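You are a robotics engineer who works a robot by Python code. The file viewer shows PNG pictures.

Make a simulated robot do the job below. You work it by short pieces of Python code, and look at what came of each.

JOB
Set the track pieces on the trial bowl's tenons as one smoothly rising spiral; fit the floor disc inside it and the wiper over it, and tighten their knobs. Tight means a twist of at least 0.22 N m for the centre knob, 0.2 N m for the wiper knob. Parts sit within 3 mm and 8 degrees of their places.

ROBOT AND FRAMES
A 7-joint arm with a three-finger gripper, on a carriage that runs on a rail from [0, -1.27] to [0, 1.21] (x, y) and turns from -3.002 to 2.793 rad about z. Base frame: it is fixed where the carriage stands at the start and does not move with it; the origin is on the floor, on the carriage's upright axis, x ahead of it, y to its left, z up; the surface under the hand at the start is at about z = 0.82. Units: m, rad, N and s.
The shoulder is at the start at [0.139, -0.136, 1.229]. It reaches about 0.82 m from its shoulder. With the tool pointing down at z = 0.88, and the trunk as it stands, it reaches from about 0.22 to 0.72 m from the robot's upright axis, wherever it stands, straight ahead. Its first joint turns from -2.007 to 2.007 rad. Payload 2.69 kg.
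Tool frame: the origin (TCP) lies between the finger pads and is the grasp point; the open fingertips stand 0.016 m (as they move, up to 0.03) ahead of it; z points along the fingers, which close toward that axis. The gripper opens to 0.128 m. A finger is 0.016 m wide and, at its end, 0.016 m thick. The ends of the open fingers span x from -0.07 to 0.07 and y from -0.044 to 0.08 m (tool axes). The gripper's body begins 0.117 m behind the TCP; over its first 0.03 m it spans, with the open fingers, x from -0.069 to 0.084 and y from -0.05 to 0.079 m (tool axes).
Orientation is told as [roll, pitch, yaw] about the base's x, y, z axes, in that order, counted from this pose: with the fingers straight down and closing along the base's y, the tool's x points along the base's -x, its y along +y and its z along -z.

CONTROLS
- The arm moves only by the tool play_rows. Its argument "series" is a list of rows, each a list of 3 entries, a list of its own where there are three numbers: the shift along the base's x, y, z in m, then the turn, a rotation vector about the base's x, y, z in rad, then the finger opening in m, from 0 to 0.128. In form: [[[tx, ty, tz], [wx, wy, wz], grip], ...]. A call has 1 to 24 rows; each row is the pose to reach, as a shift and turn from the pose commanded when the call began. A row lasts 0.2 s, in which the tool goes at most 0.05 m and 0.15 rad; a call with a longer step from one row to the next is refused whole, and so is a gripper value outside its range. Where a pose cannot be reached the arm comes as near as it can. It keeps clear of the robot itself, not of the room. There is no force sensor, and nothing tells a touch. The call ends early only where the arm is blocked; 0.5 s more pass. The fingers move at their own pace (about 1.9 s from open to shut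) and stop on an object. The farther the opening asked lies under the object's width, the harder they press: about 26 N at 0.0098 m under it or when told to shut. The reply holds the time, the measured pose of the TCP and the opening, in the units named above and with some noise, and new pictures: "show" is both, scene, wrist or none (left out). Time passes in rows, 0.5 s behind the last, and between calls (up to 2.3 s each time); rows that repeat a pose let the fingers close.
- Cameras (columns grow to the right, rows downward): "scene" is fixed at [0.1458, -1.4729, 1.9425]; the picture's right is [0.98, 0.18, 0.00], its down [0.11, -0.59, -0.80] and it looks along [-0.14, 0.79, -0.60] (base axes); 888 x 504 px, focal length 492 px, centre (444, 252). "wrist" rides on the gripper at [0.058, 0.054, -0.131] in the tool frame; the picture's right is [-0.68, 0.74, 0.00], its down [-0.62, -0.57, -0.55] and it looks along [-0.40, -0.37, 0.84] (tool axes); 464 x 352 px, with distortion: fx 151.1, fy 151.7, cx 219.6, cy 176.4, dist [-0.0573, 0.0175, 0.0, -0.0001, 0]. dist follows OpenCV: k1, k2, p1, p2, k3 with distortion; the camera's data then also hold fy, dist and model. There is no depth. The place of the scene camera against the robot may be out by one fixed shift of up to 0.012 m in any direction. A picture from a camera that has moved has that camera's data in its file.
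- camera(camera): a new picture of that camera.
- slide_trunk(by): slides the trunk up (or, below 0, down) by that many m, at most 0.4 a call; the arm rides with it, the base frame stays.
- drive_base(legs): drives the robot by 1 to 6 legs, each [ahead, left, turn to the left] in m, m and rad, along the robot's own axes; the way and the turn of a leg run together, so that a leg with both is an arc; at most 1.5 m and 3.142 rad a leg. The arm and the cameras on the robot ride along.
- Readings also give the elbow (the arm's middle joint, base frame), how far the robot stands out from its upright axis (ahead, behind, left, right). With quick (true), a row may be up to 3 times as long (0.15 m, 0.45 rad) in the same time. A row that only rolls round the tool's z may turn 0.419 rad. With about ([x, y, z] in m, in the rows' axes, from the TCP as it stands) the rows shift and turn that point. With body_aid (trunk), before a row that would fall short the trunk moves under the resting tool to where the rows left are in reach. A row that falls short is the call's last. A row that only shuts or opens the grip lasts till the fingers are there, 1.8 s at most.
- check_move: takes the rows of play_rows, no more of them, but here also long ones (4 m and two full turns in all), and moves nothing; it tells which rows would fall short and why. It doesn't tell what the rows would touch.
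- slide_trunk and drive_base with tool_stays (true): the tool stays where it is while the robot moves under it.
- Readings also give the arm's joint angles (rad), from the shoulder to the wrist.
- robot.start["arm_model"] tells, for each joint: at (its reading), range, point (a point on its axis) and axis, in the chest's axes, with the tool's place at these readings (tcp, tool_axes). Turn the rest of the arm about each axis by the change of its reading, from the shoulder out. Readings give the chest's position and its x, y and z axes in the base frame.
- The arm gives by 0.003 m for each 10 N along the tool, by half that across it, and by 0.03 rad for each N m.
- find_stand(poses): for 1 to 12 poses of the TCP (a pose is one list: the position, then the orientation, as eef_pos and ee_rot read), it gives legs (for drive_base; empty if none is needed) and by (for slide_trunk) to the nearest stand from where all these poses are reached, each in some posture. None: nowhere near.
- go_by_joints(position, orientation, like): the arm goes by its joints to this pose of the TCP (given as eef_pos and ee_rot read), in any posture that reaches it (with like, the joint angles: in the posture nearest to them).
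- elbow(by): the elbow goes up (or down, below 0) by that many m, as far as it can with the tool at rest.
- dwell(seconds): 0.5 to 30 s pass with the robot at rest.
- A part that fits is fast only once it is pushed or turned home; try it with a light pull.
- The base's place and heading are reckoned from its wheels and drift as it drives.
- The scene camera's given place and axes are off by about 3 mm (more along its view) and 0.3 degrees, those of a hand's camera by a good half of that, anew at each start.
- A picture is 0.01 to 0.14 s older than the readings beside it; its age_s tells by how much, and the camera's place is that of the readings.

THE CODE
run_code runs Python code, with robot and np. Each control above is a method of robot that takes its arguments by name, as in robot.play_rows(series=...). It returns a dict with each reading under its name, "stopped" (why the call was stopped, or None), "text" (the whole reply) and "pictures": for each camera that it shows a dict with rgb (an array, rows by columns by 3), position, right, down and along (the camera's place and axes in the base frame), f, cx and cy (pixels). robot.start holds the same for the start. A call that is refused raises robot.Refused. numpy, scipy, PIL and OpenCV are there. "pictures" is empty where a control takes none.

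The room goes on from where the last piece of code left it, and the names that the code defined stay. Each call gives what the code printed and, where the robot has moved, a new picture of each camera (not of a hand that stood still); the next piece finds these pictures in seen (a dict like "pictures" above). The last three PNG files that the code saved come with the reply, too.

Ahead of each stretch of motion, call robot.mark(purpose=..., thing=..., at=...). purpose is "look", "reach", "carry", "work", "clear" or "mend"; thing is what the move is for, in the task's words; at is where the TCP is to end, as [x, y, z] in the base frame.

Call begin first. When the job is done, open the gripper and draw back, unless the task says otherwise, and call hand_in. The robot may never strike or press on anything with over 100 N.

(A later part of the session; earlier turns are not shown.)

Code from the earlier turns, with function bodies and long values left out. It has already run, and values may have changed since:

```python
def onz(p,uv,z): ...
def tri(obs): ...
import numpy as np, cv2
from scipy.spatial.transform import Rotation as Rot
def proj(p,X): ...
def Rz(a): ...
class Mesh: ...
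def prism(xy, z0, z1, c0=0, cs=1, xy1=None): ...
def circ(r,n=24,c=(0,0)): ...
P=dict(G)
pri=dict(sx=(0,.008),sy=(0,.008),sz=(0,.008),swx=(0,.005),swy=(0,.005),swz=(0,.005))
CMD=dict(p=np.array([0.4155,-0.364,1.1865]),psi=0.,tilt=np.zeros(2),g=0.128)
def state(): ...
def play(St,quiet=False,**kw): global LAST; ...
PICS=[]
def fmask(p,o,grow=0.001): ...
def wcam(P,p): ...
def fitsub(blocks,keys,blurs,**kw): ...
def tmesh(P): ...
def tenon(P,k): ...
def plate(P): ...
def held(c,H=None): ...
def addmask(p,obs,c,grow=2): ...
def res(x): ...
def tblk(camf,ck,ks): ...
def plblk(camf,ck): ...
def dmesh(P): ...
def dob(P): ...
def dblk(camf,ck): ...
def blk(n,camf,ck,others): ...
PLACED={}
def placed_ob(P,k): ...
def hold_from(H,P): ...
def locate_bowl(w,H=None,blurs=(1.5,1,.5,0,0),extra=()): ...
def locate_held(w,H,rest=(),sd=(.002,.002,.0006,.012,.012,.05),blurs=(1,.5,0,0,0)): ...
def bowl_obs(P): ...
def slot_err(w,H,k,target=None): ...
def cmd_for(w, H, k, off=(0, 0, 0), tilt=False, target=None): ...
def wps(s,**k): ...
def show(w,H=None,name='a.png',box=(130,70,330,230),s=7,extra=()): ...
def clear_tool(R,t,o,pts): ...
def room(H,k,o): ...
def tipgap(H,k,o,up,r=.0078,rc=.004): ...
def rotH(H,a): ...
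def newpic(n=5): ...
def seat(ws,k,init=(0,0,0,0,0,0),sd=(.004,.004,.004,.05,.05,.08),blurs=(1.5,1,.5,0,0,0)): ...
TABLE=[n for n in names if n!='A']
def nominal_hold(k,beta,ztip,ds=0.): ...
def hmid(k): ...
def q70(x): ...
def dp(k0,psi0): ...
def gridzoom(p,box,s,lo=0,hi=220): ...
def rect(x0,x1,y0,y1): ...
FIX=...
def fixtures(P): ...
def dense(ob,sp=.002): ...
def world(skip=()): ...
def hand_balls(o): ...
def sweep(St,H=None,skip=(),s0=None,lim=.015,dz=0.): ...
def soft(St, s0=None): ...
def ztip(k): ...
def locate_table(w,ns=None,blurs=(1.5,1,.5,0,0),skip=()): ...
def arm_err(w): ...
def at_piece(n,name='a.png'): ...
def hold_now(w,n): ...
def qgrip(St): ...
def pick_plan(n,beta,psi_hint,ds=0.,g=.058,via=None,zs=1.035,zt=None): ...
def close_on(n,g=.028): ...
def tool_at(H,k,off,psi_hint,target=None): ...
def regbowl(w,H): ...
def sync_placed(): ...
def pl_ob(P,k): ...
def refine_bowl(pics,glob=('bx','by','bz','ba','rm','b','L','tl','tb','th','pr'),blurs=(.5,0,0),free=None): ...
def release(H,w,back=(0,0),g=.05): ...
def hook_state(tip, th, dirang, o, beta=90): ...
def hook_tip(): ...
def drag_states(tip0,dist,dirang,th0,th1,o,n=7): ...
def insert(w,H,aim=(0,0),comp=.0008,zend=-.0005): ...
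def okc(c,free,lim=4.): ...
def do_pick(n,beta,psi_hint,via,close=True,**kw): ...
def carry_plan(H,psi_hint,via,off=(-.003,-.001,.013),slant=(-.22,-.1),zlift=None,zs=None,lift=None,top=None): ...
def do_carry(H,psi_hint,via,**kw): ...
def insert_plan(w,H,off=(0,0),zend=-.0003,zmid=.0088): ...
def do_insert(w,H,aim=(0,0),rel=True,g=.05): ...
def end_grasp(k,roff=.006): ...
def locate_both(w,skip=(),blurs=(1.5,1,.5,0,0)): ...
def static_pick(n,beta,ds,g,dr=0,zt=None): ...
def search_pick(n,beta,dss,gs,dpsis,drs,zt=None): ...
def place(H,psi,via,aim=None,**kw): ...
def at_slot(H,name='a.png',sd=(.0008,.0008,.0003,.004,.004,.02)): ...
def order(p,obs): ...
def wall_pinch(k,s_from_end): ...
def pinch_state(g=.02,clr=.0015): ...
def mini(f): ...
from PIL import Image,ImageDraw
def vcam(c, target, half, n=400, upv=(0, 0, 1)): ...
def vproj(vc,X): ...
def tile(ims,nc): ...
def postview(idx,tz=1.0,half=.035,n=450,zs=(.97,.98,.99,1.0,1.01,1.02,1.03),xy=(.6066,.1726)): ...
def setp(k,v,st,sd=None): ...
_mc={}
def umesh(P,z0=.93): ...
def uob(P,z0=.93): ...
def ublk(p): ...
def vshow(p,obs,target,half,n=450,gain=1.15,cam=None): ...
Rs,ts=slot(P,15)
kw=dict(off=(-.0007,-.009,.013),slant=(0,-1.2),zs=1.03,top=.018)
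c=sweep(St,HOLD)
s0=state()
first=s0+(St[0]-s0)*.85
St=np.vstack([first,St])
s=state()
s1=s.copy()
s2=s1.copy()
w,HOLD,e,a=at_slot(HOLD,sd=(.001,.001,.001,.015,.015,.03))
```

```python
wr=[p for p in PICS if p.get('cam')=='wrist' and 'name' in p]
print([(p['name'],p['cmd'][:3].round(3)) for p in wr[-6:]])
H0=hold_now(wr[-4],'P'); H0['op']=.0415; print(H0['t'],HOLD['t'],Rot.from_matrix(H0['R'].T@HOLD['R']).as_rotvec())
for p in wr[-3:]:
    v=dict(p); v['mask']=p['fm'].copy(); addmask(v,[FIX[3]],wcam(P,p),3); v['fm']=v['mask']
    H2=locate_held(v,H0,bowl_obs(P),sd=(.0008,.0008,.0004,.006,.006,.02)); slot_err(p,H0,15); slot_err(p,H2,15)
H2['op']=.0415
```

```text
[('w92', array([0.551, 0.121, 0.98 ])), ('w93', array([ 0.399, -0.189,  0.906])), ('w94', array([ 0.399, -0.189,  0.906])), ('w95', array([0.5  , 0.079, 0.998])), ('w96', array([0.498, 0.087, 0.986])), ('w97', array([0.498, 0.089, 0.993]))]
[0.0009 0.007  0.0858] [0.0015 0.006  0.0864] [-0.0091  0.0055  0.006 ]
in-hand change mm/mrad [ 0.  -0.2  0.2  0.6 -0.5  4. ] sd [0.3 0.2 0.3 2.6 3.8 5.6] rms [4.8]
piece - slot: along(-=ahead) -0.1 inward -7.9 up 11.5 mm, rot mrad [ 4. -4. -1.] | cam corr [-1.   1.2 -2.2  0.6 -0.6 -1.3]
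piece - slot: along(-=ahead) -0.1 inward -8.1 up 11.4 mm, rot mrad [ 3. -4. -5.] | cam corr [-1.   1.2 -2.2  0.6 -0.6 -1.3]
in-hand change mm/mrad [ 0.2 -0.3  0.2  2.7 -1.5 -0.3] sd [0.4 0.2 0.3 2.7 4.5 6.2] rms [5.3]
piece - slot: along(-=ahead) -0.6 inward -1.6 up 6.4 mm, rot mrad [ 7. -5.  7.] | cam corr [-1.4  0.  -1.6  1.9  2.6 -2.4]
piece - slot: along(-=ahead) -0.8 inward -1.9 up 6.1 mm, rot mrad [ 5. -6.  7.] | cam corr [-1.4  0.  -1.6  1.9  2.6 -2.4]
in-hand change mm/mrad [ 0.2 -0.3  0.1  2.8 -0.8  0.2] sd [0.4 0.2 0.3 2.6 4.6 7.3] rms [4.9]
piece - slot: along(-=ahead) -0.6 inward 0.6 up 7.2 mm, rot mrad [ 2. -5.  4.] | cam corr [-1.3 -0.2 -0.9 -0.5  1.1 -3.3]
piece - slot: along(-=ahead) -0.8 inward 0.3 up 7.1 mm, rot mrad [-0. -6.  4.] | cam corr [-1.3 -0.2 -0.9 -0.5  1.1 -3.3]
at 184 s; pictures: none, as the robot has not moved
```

```python
HOLD=H2
robot.mark(purpose='carry',thing='last track piece',at=[.498,.0889,.9858])
s2=cmd_for(w,HOLD,15,(-.0004,.0002,-.0005)); s2[6]=CMD['g']; s0=state(); s2[3]=s0[3]
play([s0+(s2-s0)*.5,s2])
w=newpic(); print(locate_bowl(w,HOLD)); arm_err(w)
v=dict(w); v['mask']=w['fm'].copy(); addmask(v,[FIX[3]],wcam(P,w),3); v['fm']=v['mask']
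H2=locate_held(v,HOLD,bowl_obs(P),sd=(.001,.001,.001,.01,.01,.02)); e,a=slot_err(w,H2,15); show(w,H2,'a.png',(130,40,330,230),6,extra=[FIX[3]])
```

```text
t 185.1 cmd [0.4982 0.0889 0.9858] psi 0.327 | meas-cmd mm [ 0.4 -2.9  0.9] rot [ 0.003  0.001 -0.001] open 0.0415 q [0.73, -1.264, 0.634, 1.824, -0.202, 0.794, -0.003] 
[ 7.8 10.4]
vision-cmd mm [ 0.1 -1.1 -0.9] mrad [ 2.4  1.7 -1.2]
in-hand change mm/mrad [ 0.1 -0.3 -0.1  5.1 -0.7  0.1] sd [0.6 0.4 0.6 3.  7.3 9.2] rms [5.]
piece - slot: along(-=ahead) -0.7 inward -0.5 up 0.1 mm, rot mrad [ 0. -0.  5.] | cam corr [-0.8  1.  -1.4  0.7  3.3 -1.3]
at 185 s; pictures: scene, wrist, a.png
```

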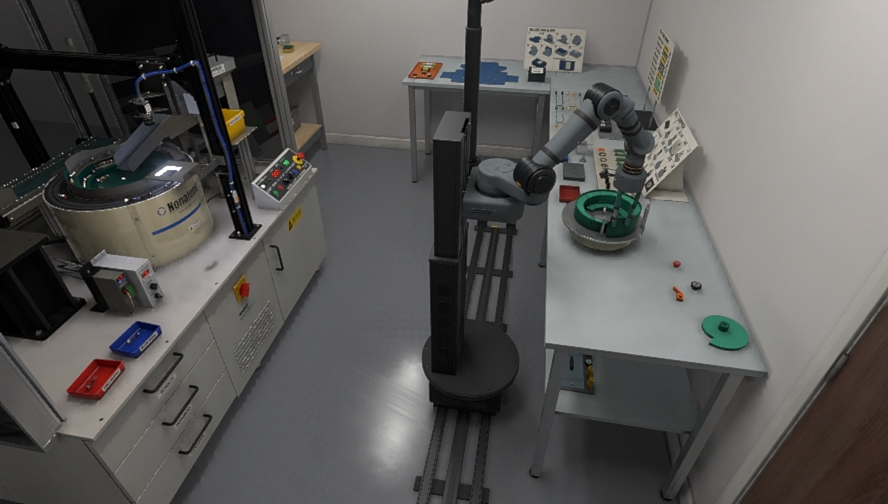

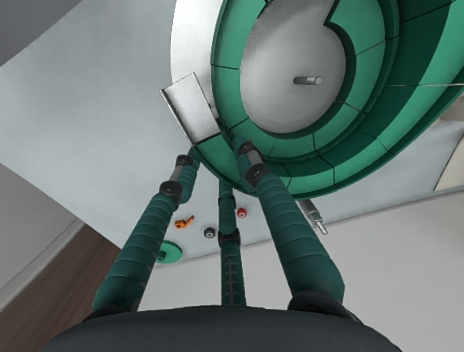

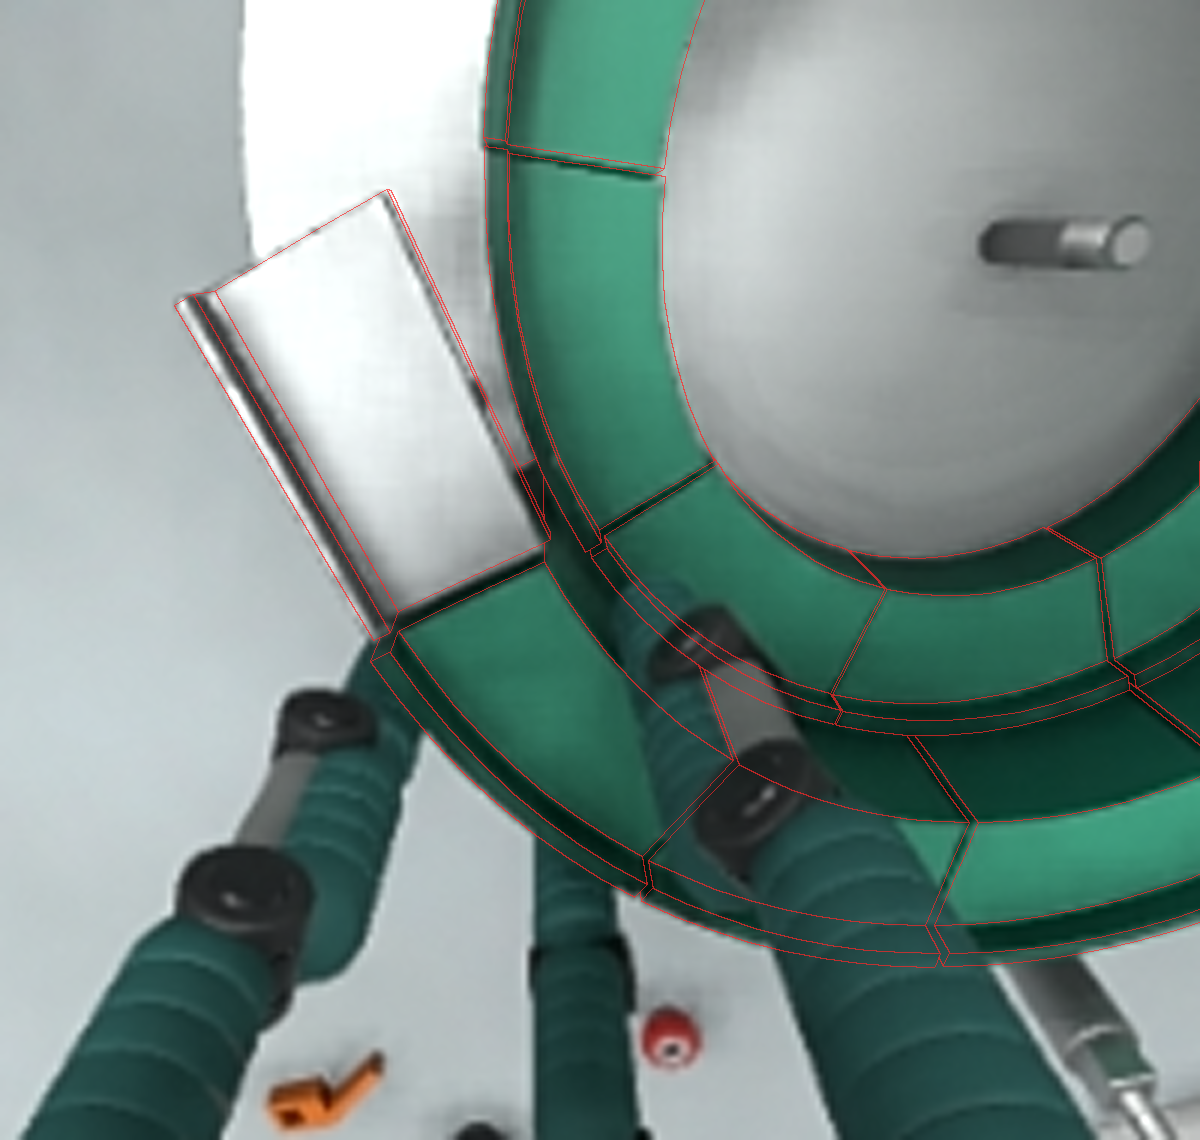

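```python
robot.mark(purpose='clear',thing='last track piece',at=[float(x) for x in CMD['p']])
s=state(); s[6]=.05; play([s])
w=newpic(); locate_bowl(w,H2)
v=dict(w); v['mask']=w['fm'].copy(); addmask(v,[FIX[3]],wcam(P,w),3); v['fm']=v['mask']
e,ob=seat([v],15,init=(0,0,0,0,0,0),sd=(.003,.003,.003,.015,.015,.05))
e2,ob=seat([v],15,init=(e[0],e[1],0,0,0,e[5]),sd=(.003,.003,1e-5,1e-4,1e-4,.05),blurs=(.5,0,0))
PLACED[15]=np.array([e2[0],e2[1],e2[5]]); regbowl(w,None); show(w,None,'a.png',(130,0,400,230),5,extra=[FIX[3]]); HOLD=None; print(TABLE)
```

```text
t 185.7 cmd [0.4982 0.0889 0.9858] psi 0.327 | meas-cmd mm [ 0.  -2.9  1.1] rot [ 0.002 -0.002 -0.001] open 0.0495 q [0.731, -1.265, 0.634, 1.824, -0.204, 0.792, 0.002] 
seat 15: mm/mrad [-0.2 -0.4 -1.1 -0.4 -3.1  5.6] sd [0.6 0.3 0.5 2.5 9.9 7.7] rms [4.9]
seat 15: mm/mrad [-1.1  0.1 -0.  -0.  -0.   5.3] sd [0.4 0.1 0.  0.1 0.1 7.8] rms [5.]
[]
at 186 s; pictures: scene, wrist, a.png
```

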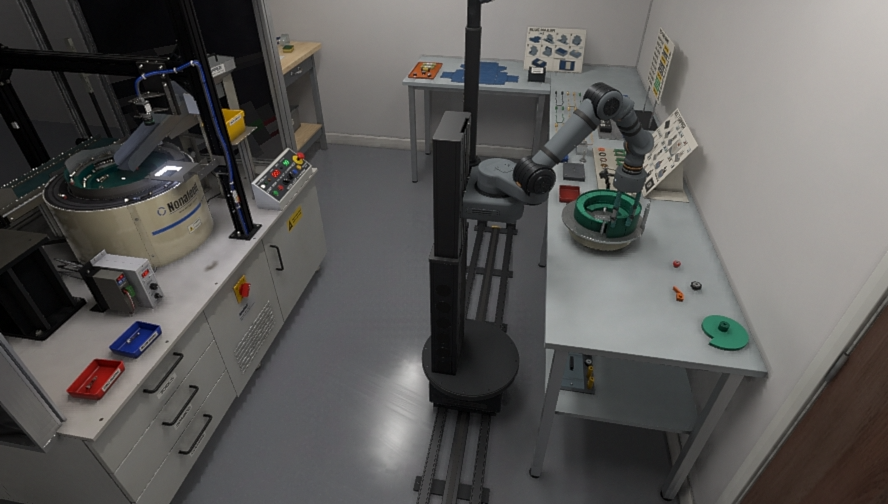

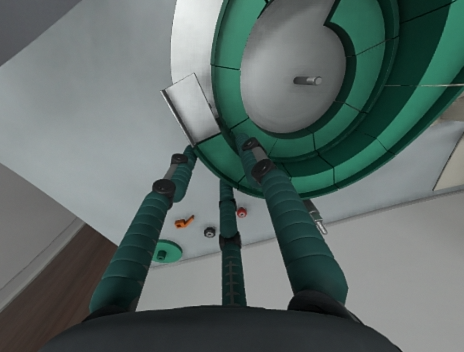

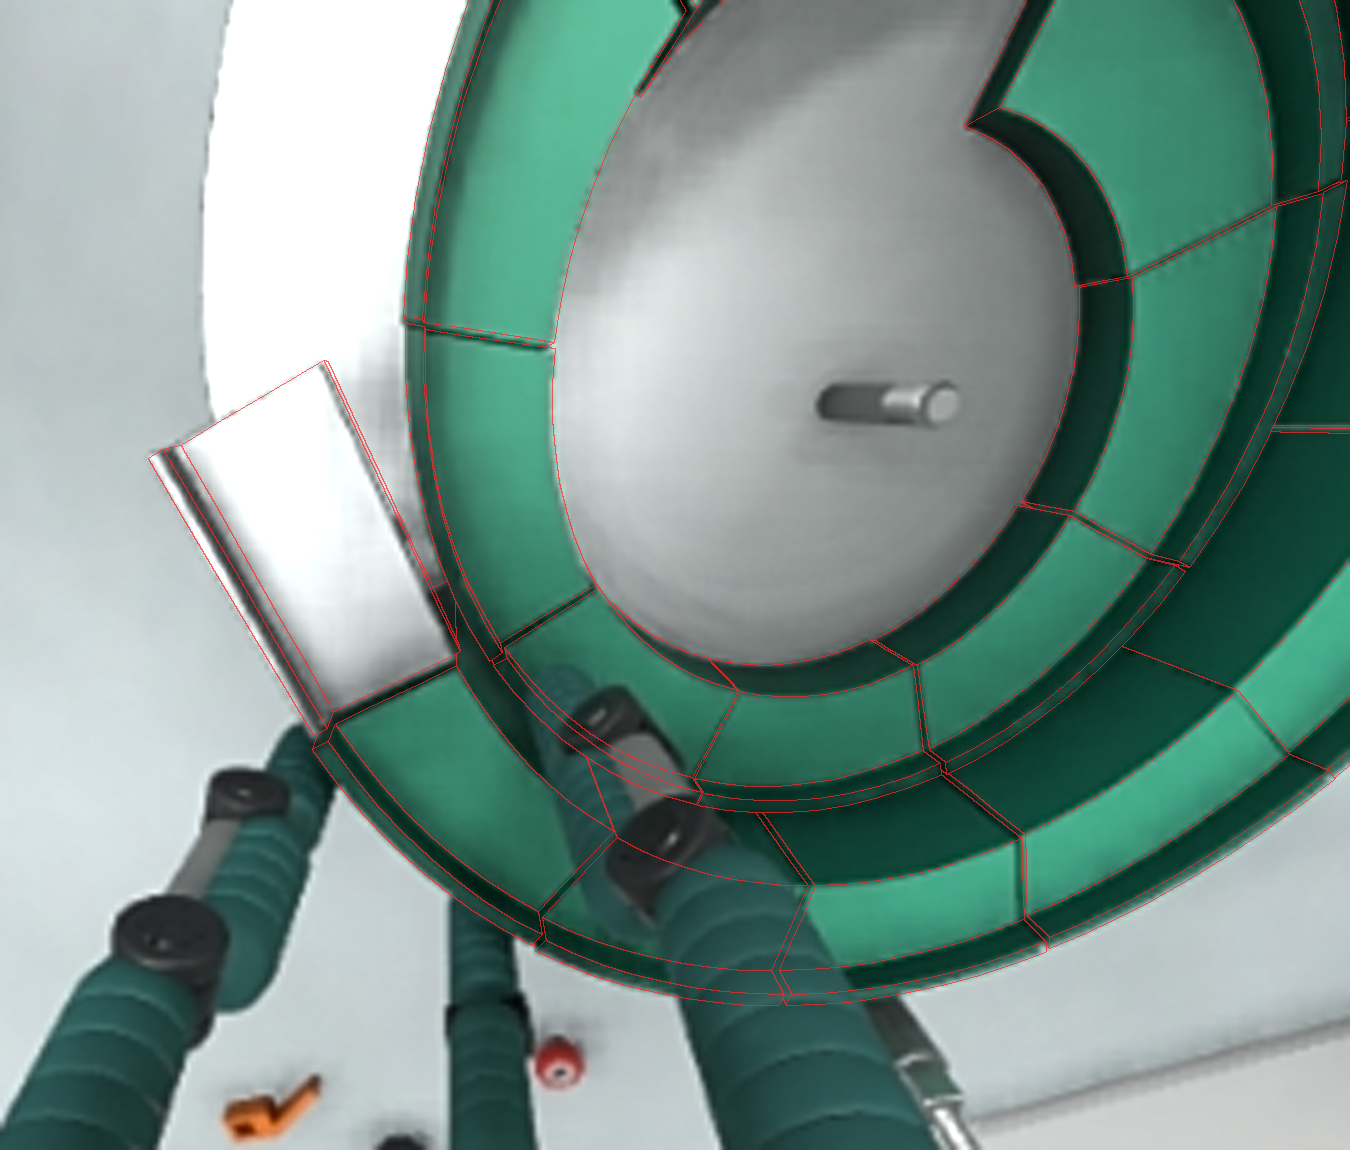

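```python
wr=[p for p in PICS if p.get('cam')=='wrist' and 'name' in p]
def best(X,n=8,rad=.02,maxd=1,pics=None,uniq=.02):
    X=np.array(X); out=[]
    for i,p in enumerate(pics or wr):
        c=wcam(P,p); d=X-c['position']; z=d@c['along']
        if z<.03 or np.linalg.norm(d)>maxd or z/np.linalg.norm(d)<.45: continue
        pts=proj(c,X+np.array([[0,0,0],[rad,0,0],[-rad,0,0],[0,rad,0],[0,-rad,0],[0,0,rad*.6]]))
        if (pts[:,0]<2).any() or (pts[:,0]>461).any() or (pts[:,1]<2).any() or (pts[:,1]>310).any(): continue
        if not all(p['fm'][int(v),int(u)] for u,v in pts): continue
        sc=np.sqrt(np.linalg.norm(d)*z*z/np.linalg.norm(d))
        out.append((z*(z/np.linalg.norm(d))**.3,i,c['position']))
    out.sort(key=lambda o:o[0]); res=[]
    for o in out:
        if all(np.linalg.norm(o[2]-r[2])>uniq for r in res): res.append(o)
    return [r[1] for r in res[:n]]
for nm,X,half in [('a',[.71,-.115,.828],.04),('b',[.772,-.055,.83],.03),('c',[.728,.055,.83],.025)]:
    idx=best(X,8,half*.6); print(idx,[wr[i]['name'] for i in idx])
    Image.fromarray(tile([vshow(wr[i],[],X,half,380) for i in idx],4)).save(nm+'.png')
```

```text
Traceback (most recent call last):
  File "code113", line 17, in <module>
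    idx=best(X,8,half*.6); print(idx,[wr[i]['name'] for i in idx])
  File "code113", line 9, in best
    if not all(p['fm'][int(v),int(u)] for u,v in pts): continue
           ~~~^^^^^^^^^^^^^^^^^^^^^^^^^^^^^^^^^^^^^^^
  File "code113", line 9, in <genexpr>
    if not all(p['fm'][int(v),int(u)] for u,v in pts): continue
               ~^^^^^^
KeyError: 'fm'
at 186 s; pictures: none, as the robot has not moved
```

```python
for p in wr:
    if 'fm' not in p:
        print(p['name'],list(p.keys()))
        o=p['meas']['opening'] if 'meas' in p else .058
        p['fm']=fmask(p,o,.0012)
for nm,X,half in [('a',[.71,-.115,.828],.04),('b',[.772,-.055,.83],.03),('c',[.728,.055,.83],.025)]:
    idx=best(X,8,half*.6); print(idx,[wr[i]['name'] for i in idx])
    Image.fromarray(tile([vshow(wr[i],[],X,half,380) for i in idx],4)).save(nm+'.png')
```

```text
w1 ['position', 'right', 'down', 'along', 'f', 'cx', 'cy', 'fy', 'dist', 'model', 'age_s', 'rgb', 'f32', 'cmd', 'meas', 'cam', 'mask', 'name', 'keys']
w2 ['position', 'right', 'down', 'along', 'f', 'cx', 'cy', 'fy', 'dist', 'model', 'age_s', 'rgb', 'f32', 'cmd', 'meas', 'cam', 'mask', 'name', 'keys']
w3 ['position', 'right', 'down', 'along', 'f', 'cx', 'cy', 'fy', 'dist', 'model', 'age_s', 'rgb', 'f32', 'cmd', 'meas', 'cam', 'mask', 'name', 'keys']
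[8, 22, 40, 59, 49, 37, 44, 1] ['w14', 'w28', 'w46', 'w65', 'w55', 'w43', 'w50', 'w2']
[8, 59, 35, 22, 34, 13, 43, 87] ['w14', 'w65', 'w41', 'w28', 'w40', 'w19', 'w49', 'w93']
[19, 37, 16, 2, 26, 21, 40, 58] ['w25', 'w43', 'w22', 'w3', 'w32', 'w27', 'w46', 'w64']
at 186 s; pictures: a.png, b.png, c.png
```

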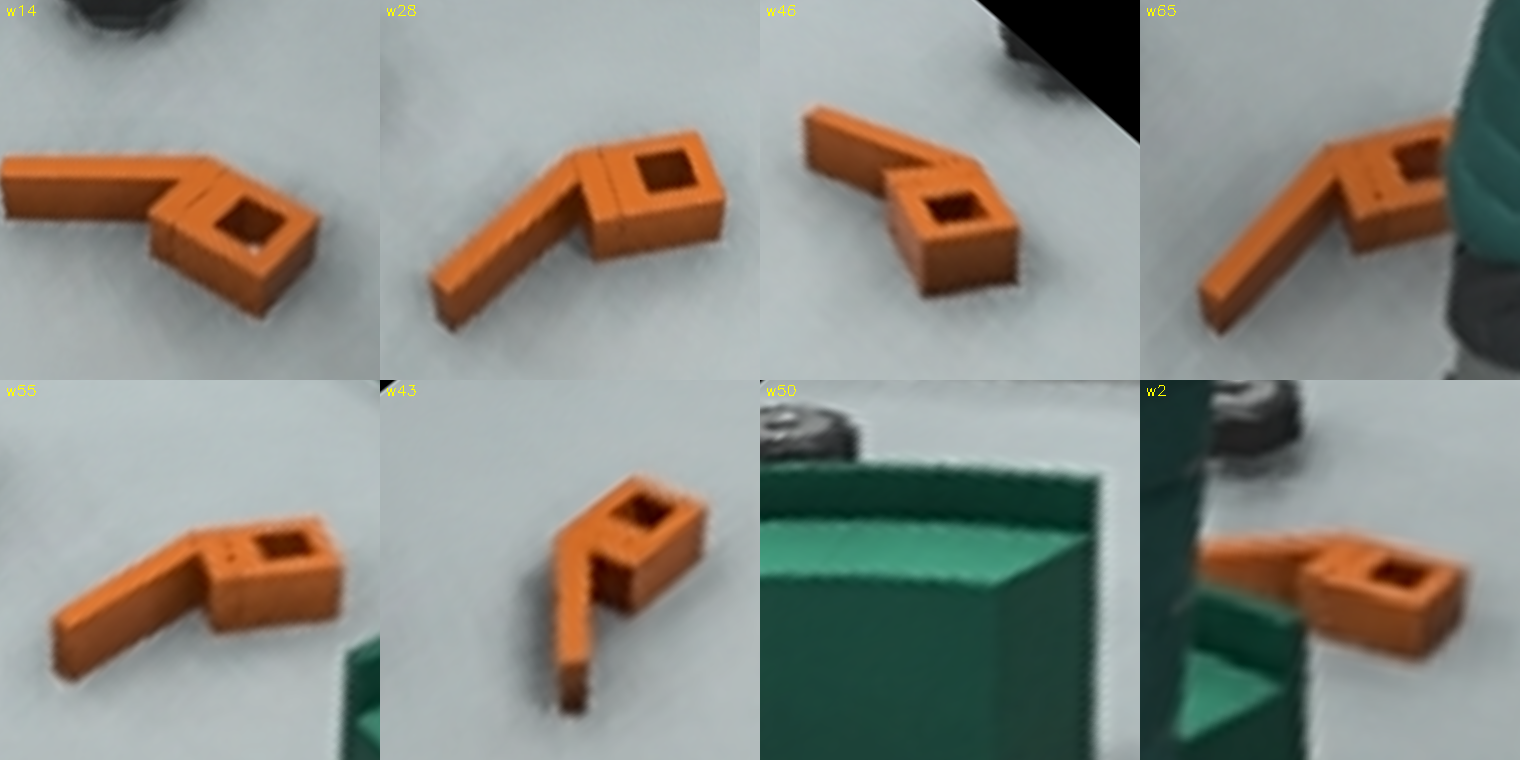

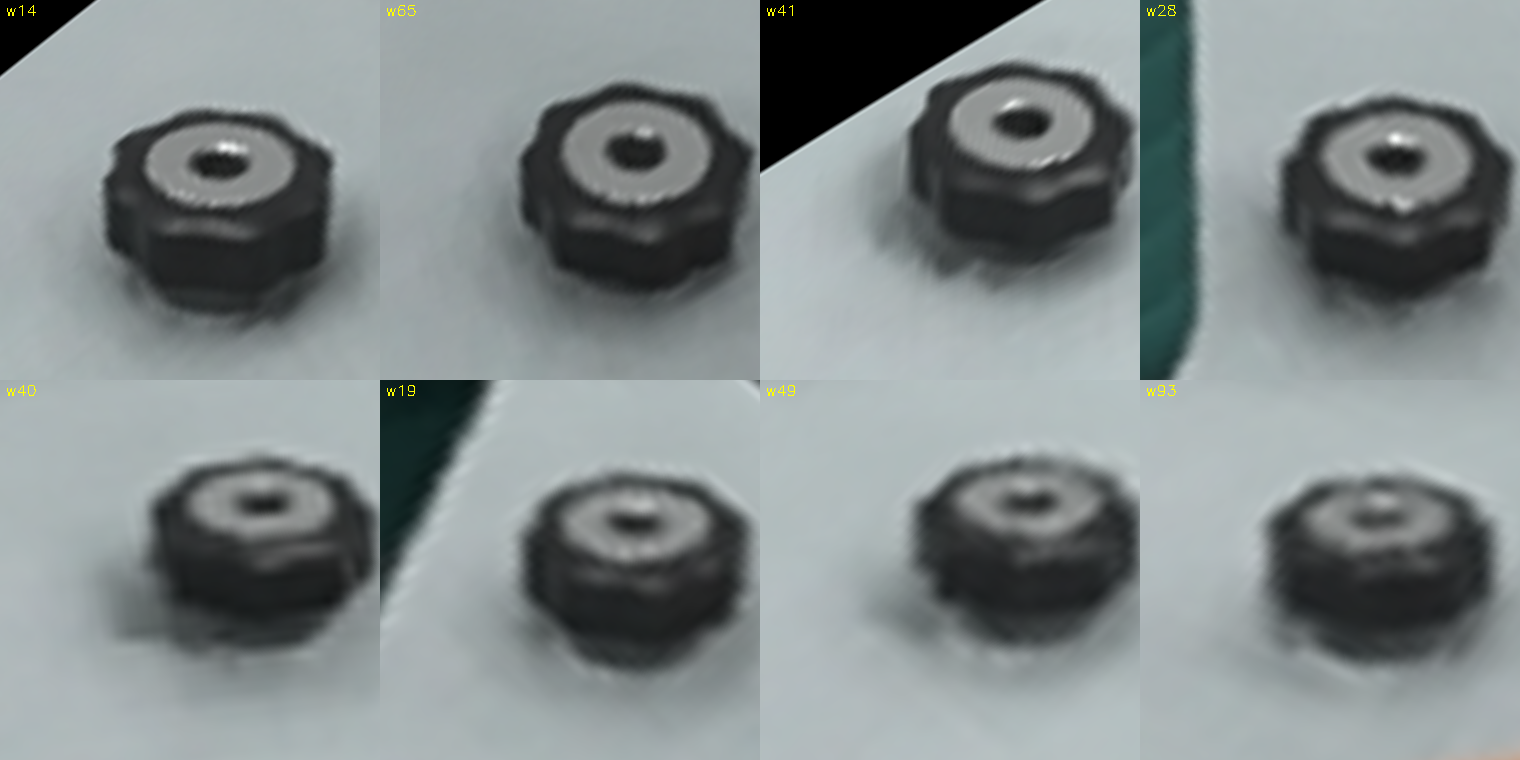

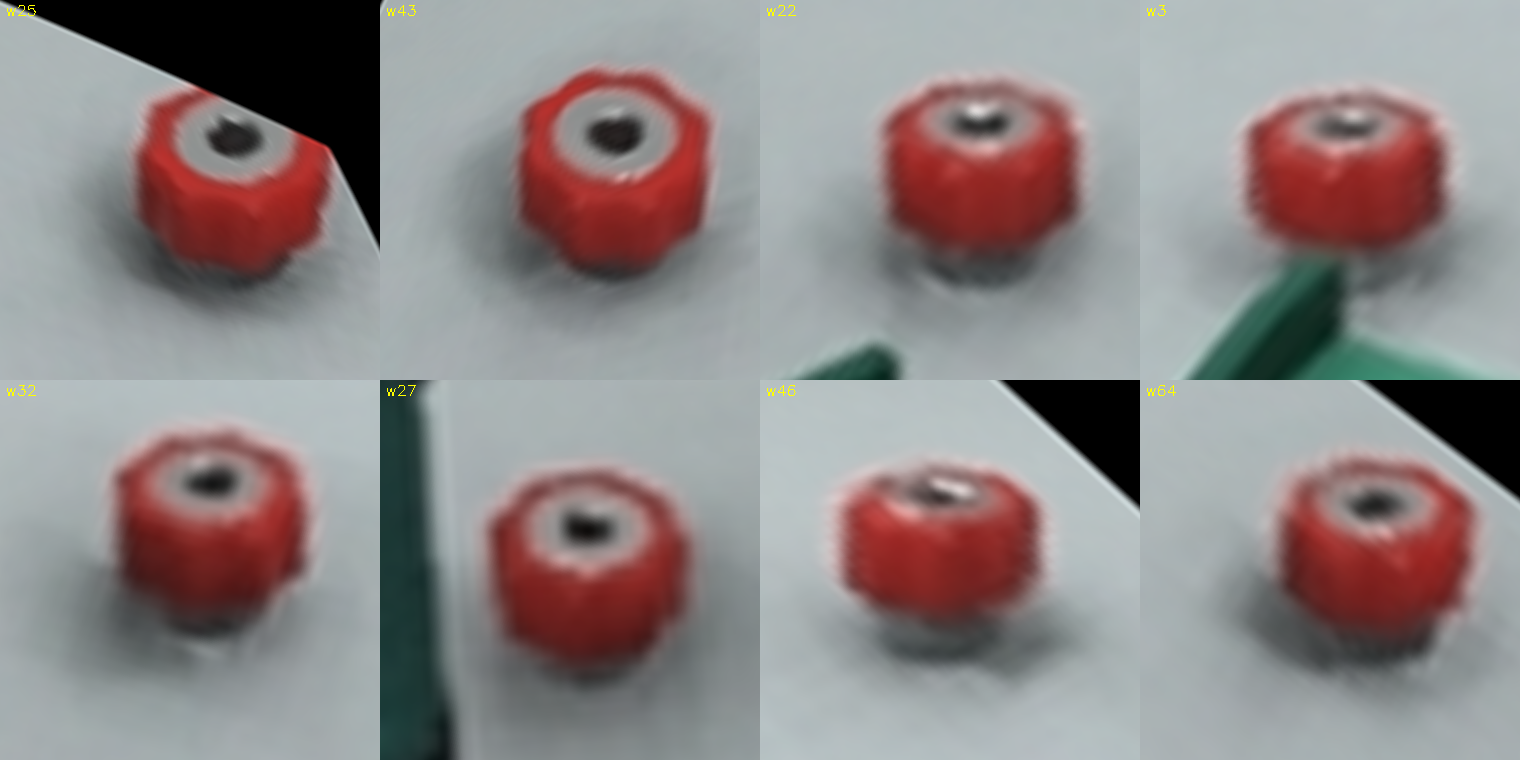

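```python
def orth(p,z,xc,yc,half,n=500,cam=None):
    c=cam or wcam(P,p); u=(np.arange(n)-(n-1)/2)*2*half/n
    Xg,Yg=np.meshgrid(xc+u,yc-u); uv=proj(c,np.c_[Xg.ravel(),Yg.ravel(),np.full(n*n,z)]).reshape(n,n,2).astype(np.float32)
    im=np.clip(cv2.remap(np.asarray(c['rgb']).astype(np.float32),uv[...,0],uv[...,1],cv2.INTER_CUBIC)*1.15,0,255).astype(np.uint8)
    for g in np.arange(np.ceil((xc-half)*100),(xc+half)*100): 
        a=int(round((g/100-xc)*n/2/half+(n-1)/2)); im[::6,min(a,n-1)]=(0,0,255); cv2.putText(im,'%.2f'%(g/100),(a-14,n-4),0,.35,(0,0,255),1)
    for g in np.arange(np.ceil((yc-half)*100),(yc+half)*100): 
        a=int(round(-(g/100-yc)*n/2/half+(n-1)/2)); im[min(a,n-1),::6]=(0,0,255); cv2.putText(im,'%.2f'%(g/100),(2,a-2),0,.35,(0,0,255),1)
    return im
Image.fromarray(tile([orth(wr[i],.8346,.712,-.112,.045) for i in [8,22,40,59,49,37]],3)).save('a.png')
```

```text
at 186 s; pictures: a.png
```

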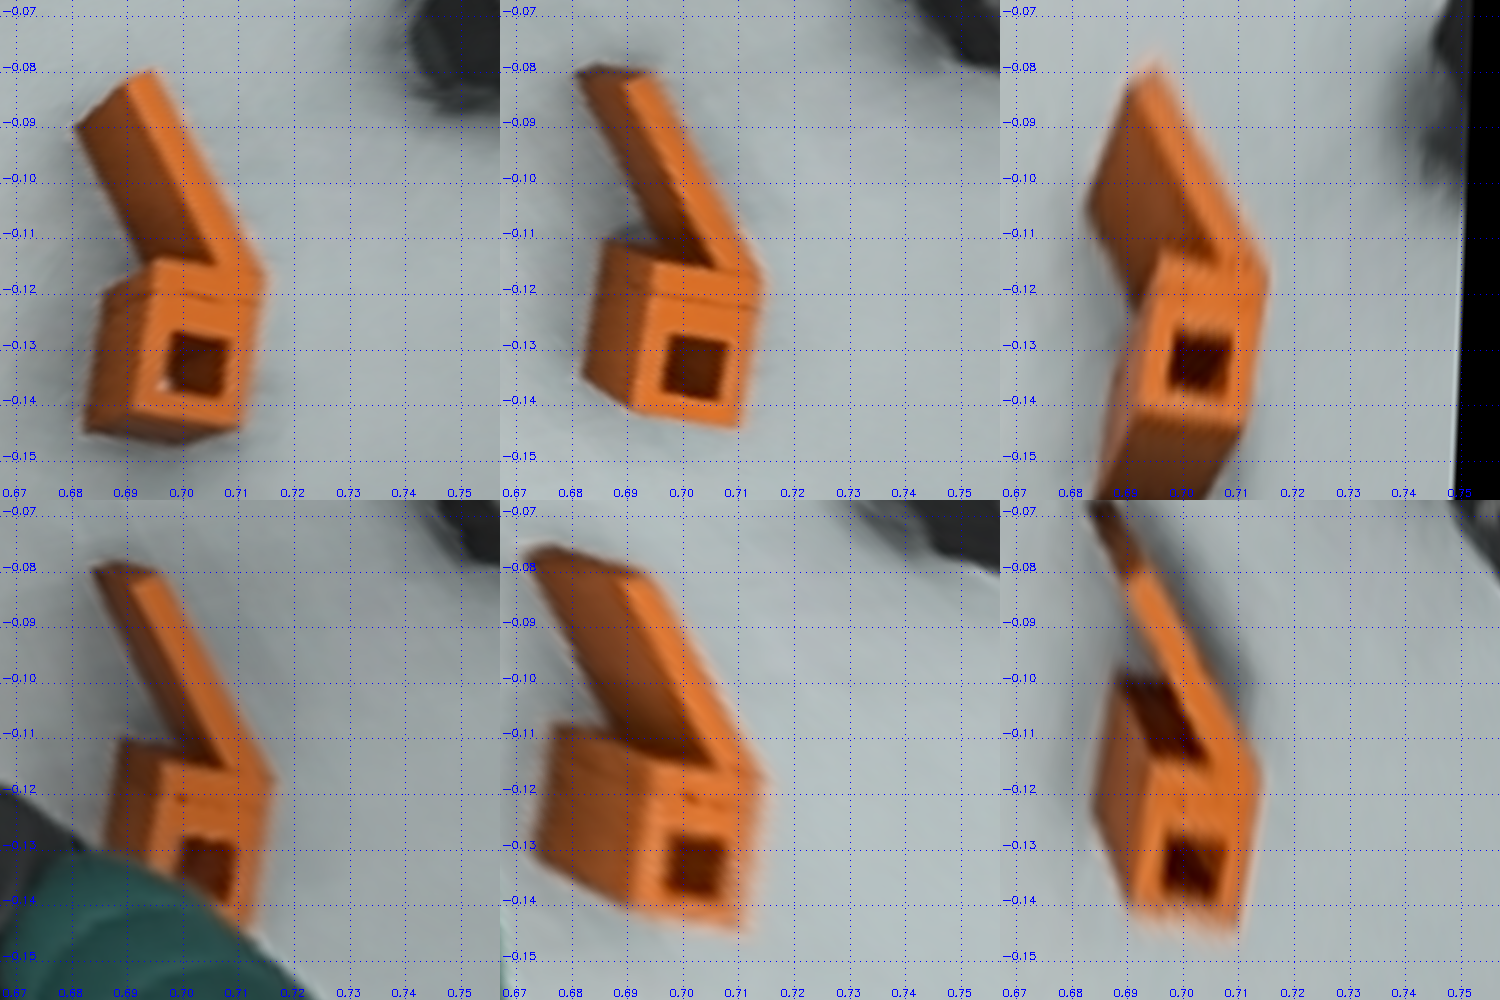

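```python
VK=['vx','vy','va','vb','v1','v2','vh','vs','vL','vt','vg','vo']
for k,v,st in zip(VK,[.7025,-.133,1.40,.010,.010,.0185,.014,.011,.042,.006,.65,-.0065],[.0003,.0003,.01,.0003,.0003,.0003,.0003,.0003,.0004,.0003,.01,.0003]): setp(k,v,st)
def voutline(P):
    b,a1,a2,L,t,g,o=[P[k] for k in('vb','v1','v2','vL','vt','vg','vo')]
    d=np.array([np.cos(g),np.sin(g)]); n=np.array([-d[1],d[0]]); c=np.array([a2,o]); e=c+d*L
    return np.array([[-a1,-b],[a2,-b],[a2,o-t/2/d[0]] if o-t/2/d[0]>-b+1e-4 else [a2+1e-5,-b+1e-5],e-n*t/2,e+n*t/2,[a2,o+t/2/d[0]],[a2,b],[-a1,b]])
def vmesh(P):
    key=('v',)+tuple(round(P[k],7) for k in VK[3:])
    if key not in _mc:
        xy=voutline(P); s=P['vs']/2; h=P['vh']; pr=prism(xy,0,h,0,[1,2,2,3,4,5,6,7])
        sides=pr[:-1]; order_=[5,4,2,1,3,0,6,7]
        m=Mesh([sides[i] for i in order_]+[pr[-1],(np.array([[-s,-s,h],[s,-s,h],[s,s,h],[-s,s,h]]),[0,0,1.],8)]); m.layer=4; _mc[key]=m
    return _mc[key]
def vob(P): return vmesh(P),Rz(P['va']),np.array([P['vx'],P['vy'],P['ZT']])
def kmesh(P,n):
    ks=[n+c for c in('R','l','rc','z1','z2','ri','rh','ch')]; key=('k',)+tuple(round(P[k],7) for k in ks)
    if key not in _mc:
        R,l,rc,z1,z2,ri,rh,ch=[P[k] for k in ks]; th=np.linspace(0,2*np.pi,48,endpoint=False); r=R-l*(1-np.cos(8*th))/2; xy=np.c_[r*np.cos(th),r*np.sin(th)]
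        sc=lambda d:xy*((r-d)/r)[:,None]
        m=Mesh(prism(circ(rc,20),0,z1,0,0)[:-1]+prism(sc(ch*.6),z1,z1+ch*.6,1,1,xy1=xy)[:-1]+prism(xy,z1+ch*.6,z2-ch,1,1)[:-1]+prism(xy,z2-ch,z2,2,2,xy1=sc(ch))+[(np.c_[circ(ri,24),np.full(24,z2)],[0,0,1.],3),(np.c_[circ(rh,16),np.full(16,z2)],[0,0,1.],4)]); m.layer=5; _mc[key]=m
    return _mc[key]
def kob(P,n): return kmesh(P,n),Rz(P[n+'a']),np.array([P[n+'x'],P[n+'y'],P['ZT']])
KK=lambda n:[n+c for c in('x','y','a','R','l','rc','z1','z2','ri','rh','ch')]
stp=[.0003,.0003,.03,.0003,.0003,.0004,.0004,.0003,.0003,.0003,.0003]
Xb=tri([(wcam(P,wr[i]),proj(wcam(P,wr[i]),onz(dict(vcam(wcam(P,wr[i]),[.772,-.055,.83],.03,380)[1],cx=189.5,cy=189.5),np.array(uv,float),.84))) for i,uv in [(8,(219,163)),(59,(255,151)),(35,(260,121)),(22,(255,157)),(34,(260,122))]]); print(Xb)
Xr=tri([(wcam(P,wr[i]),proj(wcam(P,wr[i]),onz(dict(vcam(wcam(P,wr[i]),[.728,.055,.83],.025,380)[1],cx=189.5,cy=189.5),np.array(uv,float),.84))) for i,uv in [(19,(233,138)),(37,(234,133)),(16,(220,120)),(26,(210,102)),(21,(208,146)),(40,(182,110))]]); print(Xr)
```

```text
(array([ 0.7663, -0.0646,  0.8417]), [array([-0.19,  0.32]), array([-1.03, -0.44]), array([ 0.66, -0.2 ]), array([0.09, 0.37]), array([-0.13,  0.09])])
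(array([0.725 , 0.0507, 0.8415]), [array([-1.63, -0.12]), array([ 0.86, -0.66]), array([-0.41, -0.07]), array([-0.12,  0.26]), array([0.42, 0.09]), array([ 1.18, -0.54])])
at 186 s; pictures: none, as the robot has not moved
```

```python
for k,v,st in zip(KK('kb'),[.7663,-.0646,0,.0185,.002,.011,.007,.021,.012,.0042,.002],stp): setp(k,v,st)
for k,v,st in zip(KK('kr'),[.725,.0507,0,.0135,.0012,.008,.006,.021,.008,.0033,.002],stp): setp(k,v,st)
for n in('kb','kr'): pri[n+'ch']=(.002,.0004); pri[n+'rc']=(P[n+'rc'],.002); pri[n+'z1']=(P[n+'z1'],.002)
def oblk(p,obf,keys,others=()):
    q=dict(p); q['mask']=p['fm'].copy()
    return (lambda P,full:(wcam(P,q),[obf(P)]+([o(P) for o in others] if full else []),1)),keys+p['keys']
IV=[8,22,40,59,49,37]; IB=[8,59,35,22,34,13,43,87]; IR=[37,16,26,21,40,58]
def score(blocks):
    return np.mean(fitsub(blocks,['ZT'],(0,))[1])
import copy
ZT0=P['ZT']; pri0=copy.deepcopy(pri); Pkeep=dict(P)
cams=sorted(set(IV+IB+IR)); ck=[k for i in cams for k in wr[i]['keys']]
for k in ck: pri[k]=(P[k],.001 if k[-2]!='w' else .003)
sd,r=fitsub([oblk(wr[i],vob,VK) for i in IV],VK+ck,(1.5,1,.5,.5,0,0,0)); print({k:round(P[k],4) for k in VK},r)
for n,I in(('kb',IB),('kr',IR)):
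    res_=[]; P0=dict(P)
    for a0 in np.arange(0,np.pi/4,np.pi/16):
        P.update(P0); P[n+'a']=a0
        sd,r=fitsub([oblk(wr[i],lambda P:kob(P,n),KK(n)) for i in I],[k for k in KK(n) if k!=n+'l']+ck,(1,.5,0,0,0)); res_.append((r.mean(),dict(P))); print(n,a0,P[n+'a'],r.mean())
    P.update(min(res_,key=lambda x:x[0])[1])
    sd,r=fitsub([oblk(wr[i],lambda P:kob(P,n),KK(n)) for i in I],KK(n)+ck,(.5,0,0,0)); print({k:round(P[k],4) for k in KK(n)},r)
Image.fromarray(tile([vshow(wr[i],[vob(P)],[.703,-.115,.828],.04,380) for i in IV[:4]]+[vshow(wr[i],[kob(P,'kb')],[P['kbx'],P['kby'],.83],.03,380) for i in [8,59,22,13]]+[vshow(wr[i],[kob(P,'kr')],[P['krx'],P['kry'],.83],.025,380) for i in [37,16,26,40]],4)).save('a.png')
```

```text
{'vx': np.float64(0.7028), 'vy': np.float64(-0.1333), 'va': np.float64(1.4139), 'vb': np.float64(0.0099), 'v1': np.float64(0.0099), 'v2': np.float64(0.0179), 'vh': np.float64(0.0136), 'vs': np.float64(0.0104), 'vL': np.float64(0.0399), 'vt': np.float64(0.0062), 'vg': np.float64(0.639), 'vo': np.float64(-0.0056)} [ 6.7  6.9  7.3  7.5  7.7 10. ]
kb 0.0 0.07173561738616421 11.0875
kb 0.19634954084936207 0.07028625828991082 11.175
kb 0.39269908169872414 0.2274600882330835 13.5375
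kb 0.5890486225480862 0.8423763734479839 11.25
{'kbx': np.float64(0.7661), 'kby': np.float64(-0.0645), 'kba': np.float64(0.0663), 'kbR': np.float64(0.0176), 'kbl': np.float64(0.0016), 'kbrc': np.float64(0.0157), 'kbz1': np.float64(0.007), 'kbz2': np.float64(0.0205), 'kbri': np.float64(0.0112), 'kbrh': np.float64(0.0044), 'kbch': np.float64(0.0016)} [11.1  8.2 11.3 10.9 11.1 10.6 11.6 11. ]
kr 0.0 -0.2775468848157744 10.883334
kr 0.19634954084936207 0.4793623799163355 10.883332
kr 0.39269908169872414 0.49113311243487 10.783334
kr 0.5890486225480862 0.49265453167499185 10.783333
{'krx': np.float64(0.7251), 'kry': np.float64(0.0508), 'kra': np.float64(0.4929), 'krR': np.float64(0.0128), 'krl': np.float64(0.0013), 'krrc': np.float64(0.0111), 'krz1': np.float64(0.0078), 'krz2': np.float64(0.0198), 'krri': np.float64(0.008), 'krrh': np.float64(0.0034), 'krch': np.float64(0.0012)} [ 9.1 11.8 10.9  8.9 12.7 11.5]
at 186 s; pictures: a.png
```

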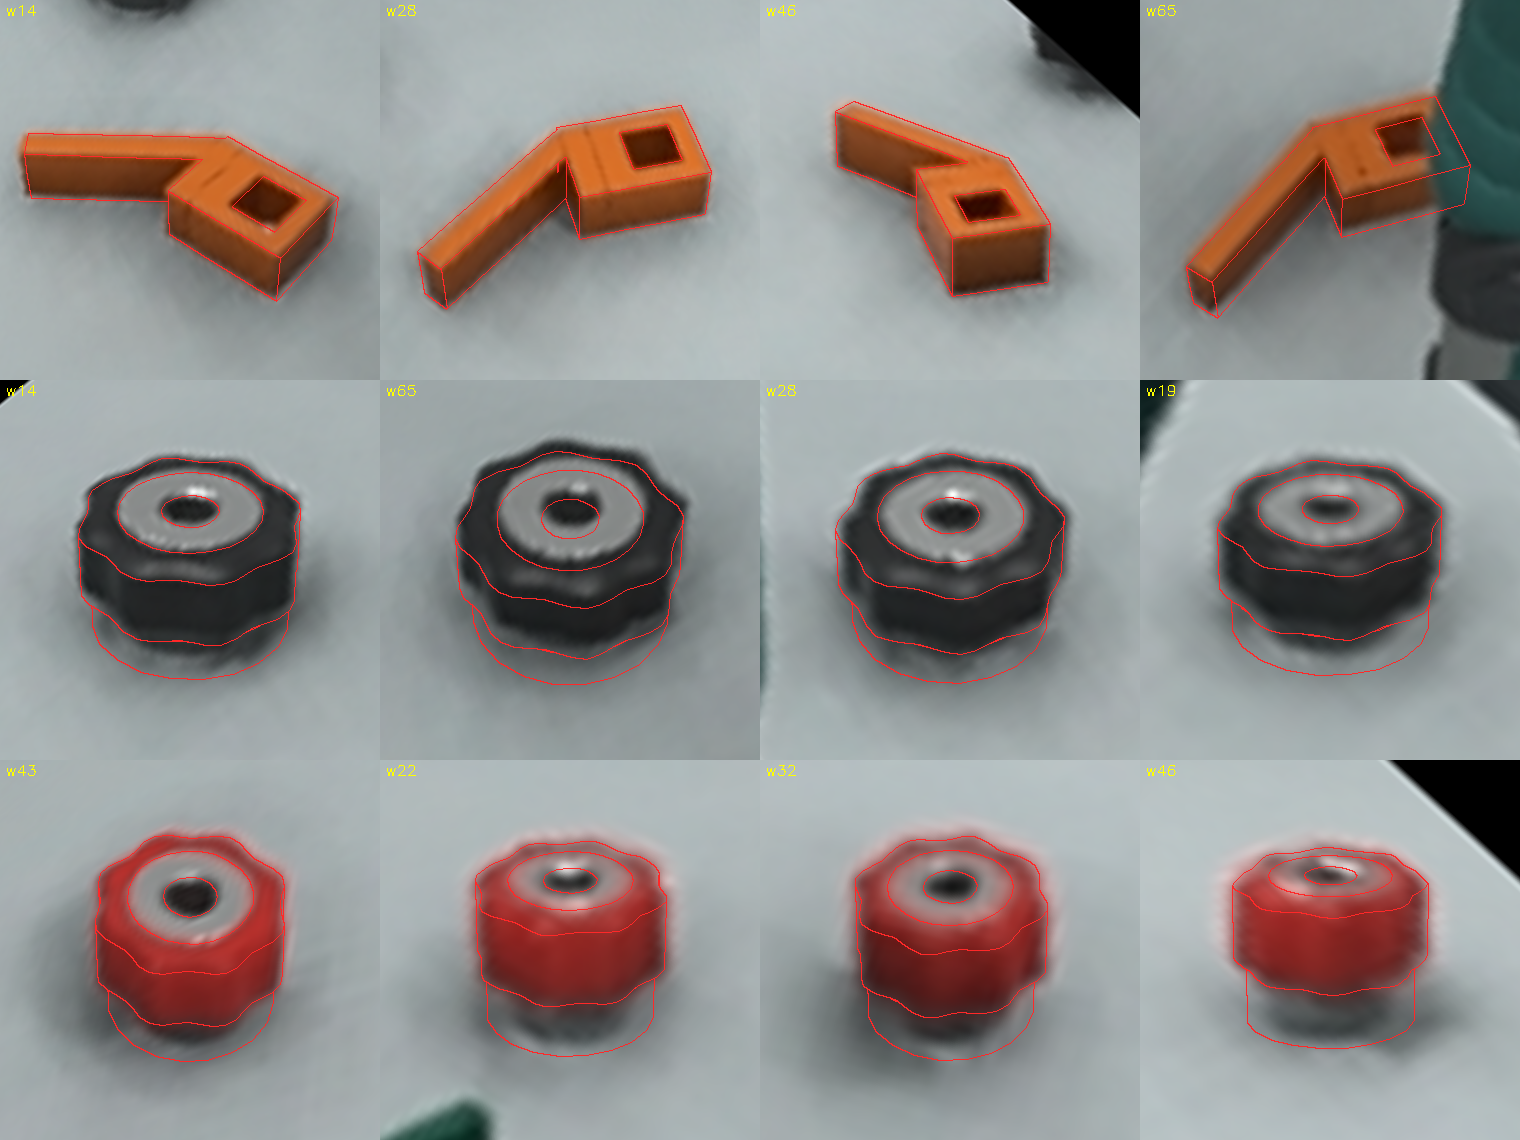

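```python
P['kbrc']=.0112; P['krrc']=.008
for k in ck: pri[k]=pri0[k]
SK=['cx_','cy_','cr_','cz1','cz2']
for k,v,st in zip(SK,[P['bx'],P['by'],.004,.932,.95],[.0003,.0003,.0003,.0006,.0005]): setp(k,v,st)
def smesh(P):
    key=('s',)+tuple(round(P[k],7) for k in SK[2:])
    if key not in _mc:
        r=P['cr_']; m=Mesh(prism(circ(r,20),P['bz'],P['cz1'],0,0)[:-1]+prism(circ(r,20),P['cz1'],P['cz2']-.001,1,1)[:-1]+prism(circ(r,20),P['cz2']-.001,P['cz2'],2,1,xy1=circ(r-.001,20))); m.layer=3; _mc[key]=m
    return _mc[key]
def sob(P): return smesh(P),np.eye(3),np.array([P['cx_'],P['cy_'],0.])
IS=[i for i in best([P['bx'],P['by'],.93],14,.012,uniq=.04) if i>=45]; print(IS)
sd,r=fitsub([((lambda q:(lambda P,full:(wcam(P,q),[sob(P)]+([placed_ob(P,k) for k in PLACED if k<7] if 0 else []),1)))(dict(wr[i],mask=wr[i]['fm'])),SK) for i in IS],SK,(1.5,1,.5,.5,0,0,0)); print({k:(round(P[k],4),round(sd[k],5)) for k in SK},r)
Image.fromarray(tile([vshow(wr[i],[sob(P)],[P['bx'],P['by'],.93],.03,380,1.) for i in IS[:8]],4)).save('a.png')
ID=best([P['dx'],P['dy'],.835],8,.03,uniq=.04); print(ID)
Image.fromarray(tile([vshow(wr[i],[dob(P)],[P['dx'],P['dy'],.83],.1,500,1.2) for i in ID[:6]],3)).save('b.png')
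```

```text
[68, 48, 65, 70, 86, 92, 53, 56, 80, 61]
{'cx_': (np.float64(0.4643), np.float64(4e-05)), 'cy_': (np.float64(0.2071), np.float64(2e-05)), 'cr_': (np.float64(0.0038), np.float64(2e-05)), 'cz1': (np.float64(0.9326), np.float64(0.00018)), 'cz2': (np.float64(0.9489), np.float64(9e-05))} [15.5 15.8 15.8 18.2  9.2 11.8 12.1 15.2 15.6 16.6]
[78, 54, 49, 1, 2, 11, 85, 30]
at 186 s; pictures: a.png, b.png
```

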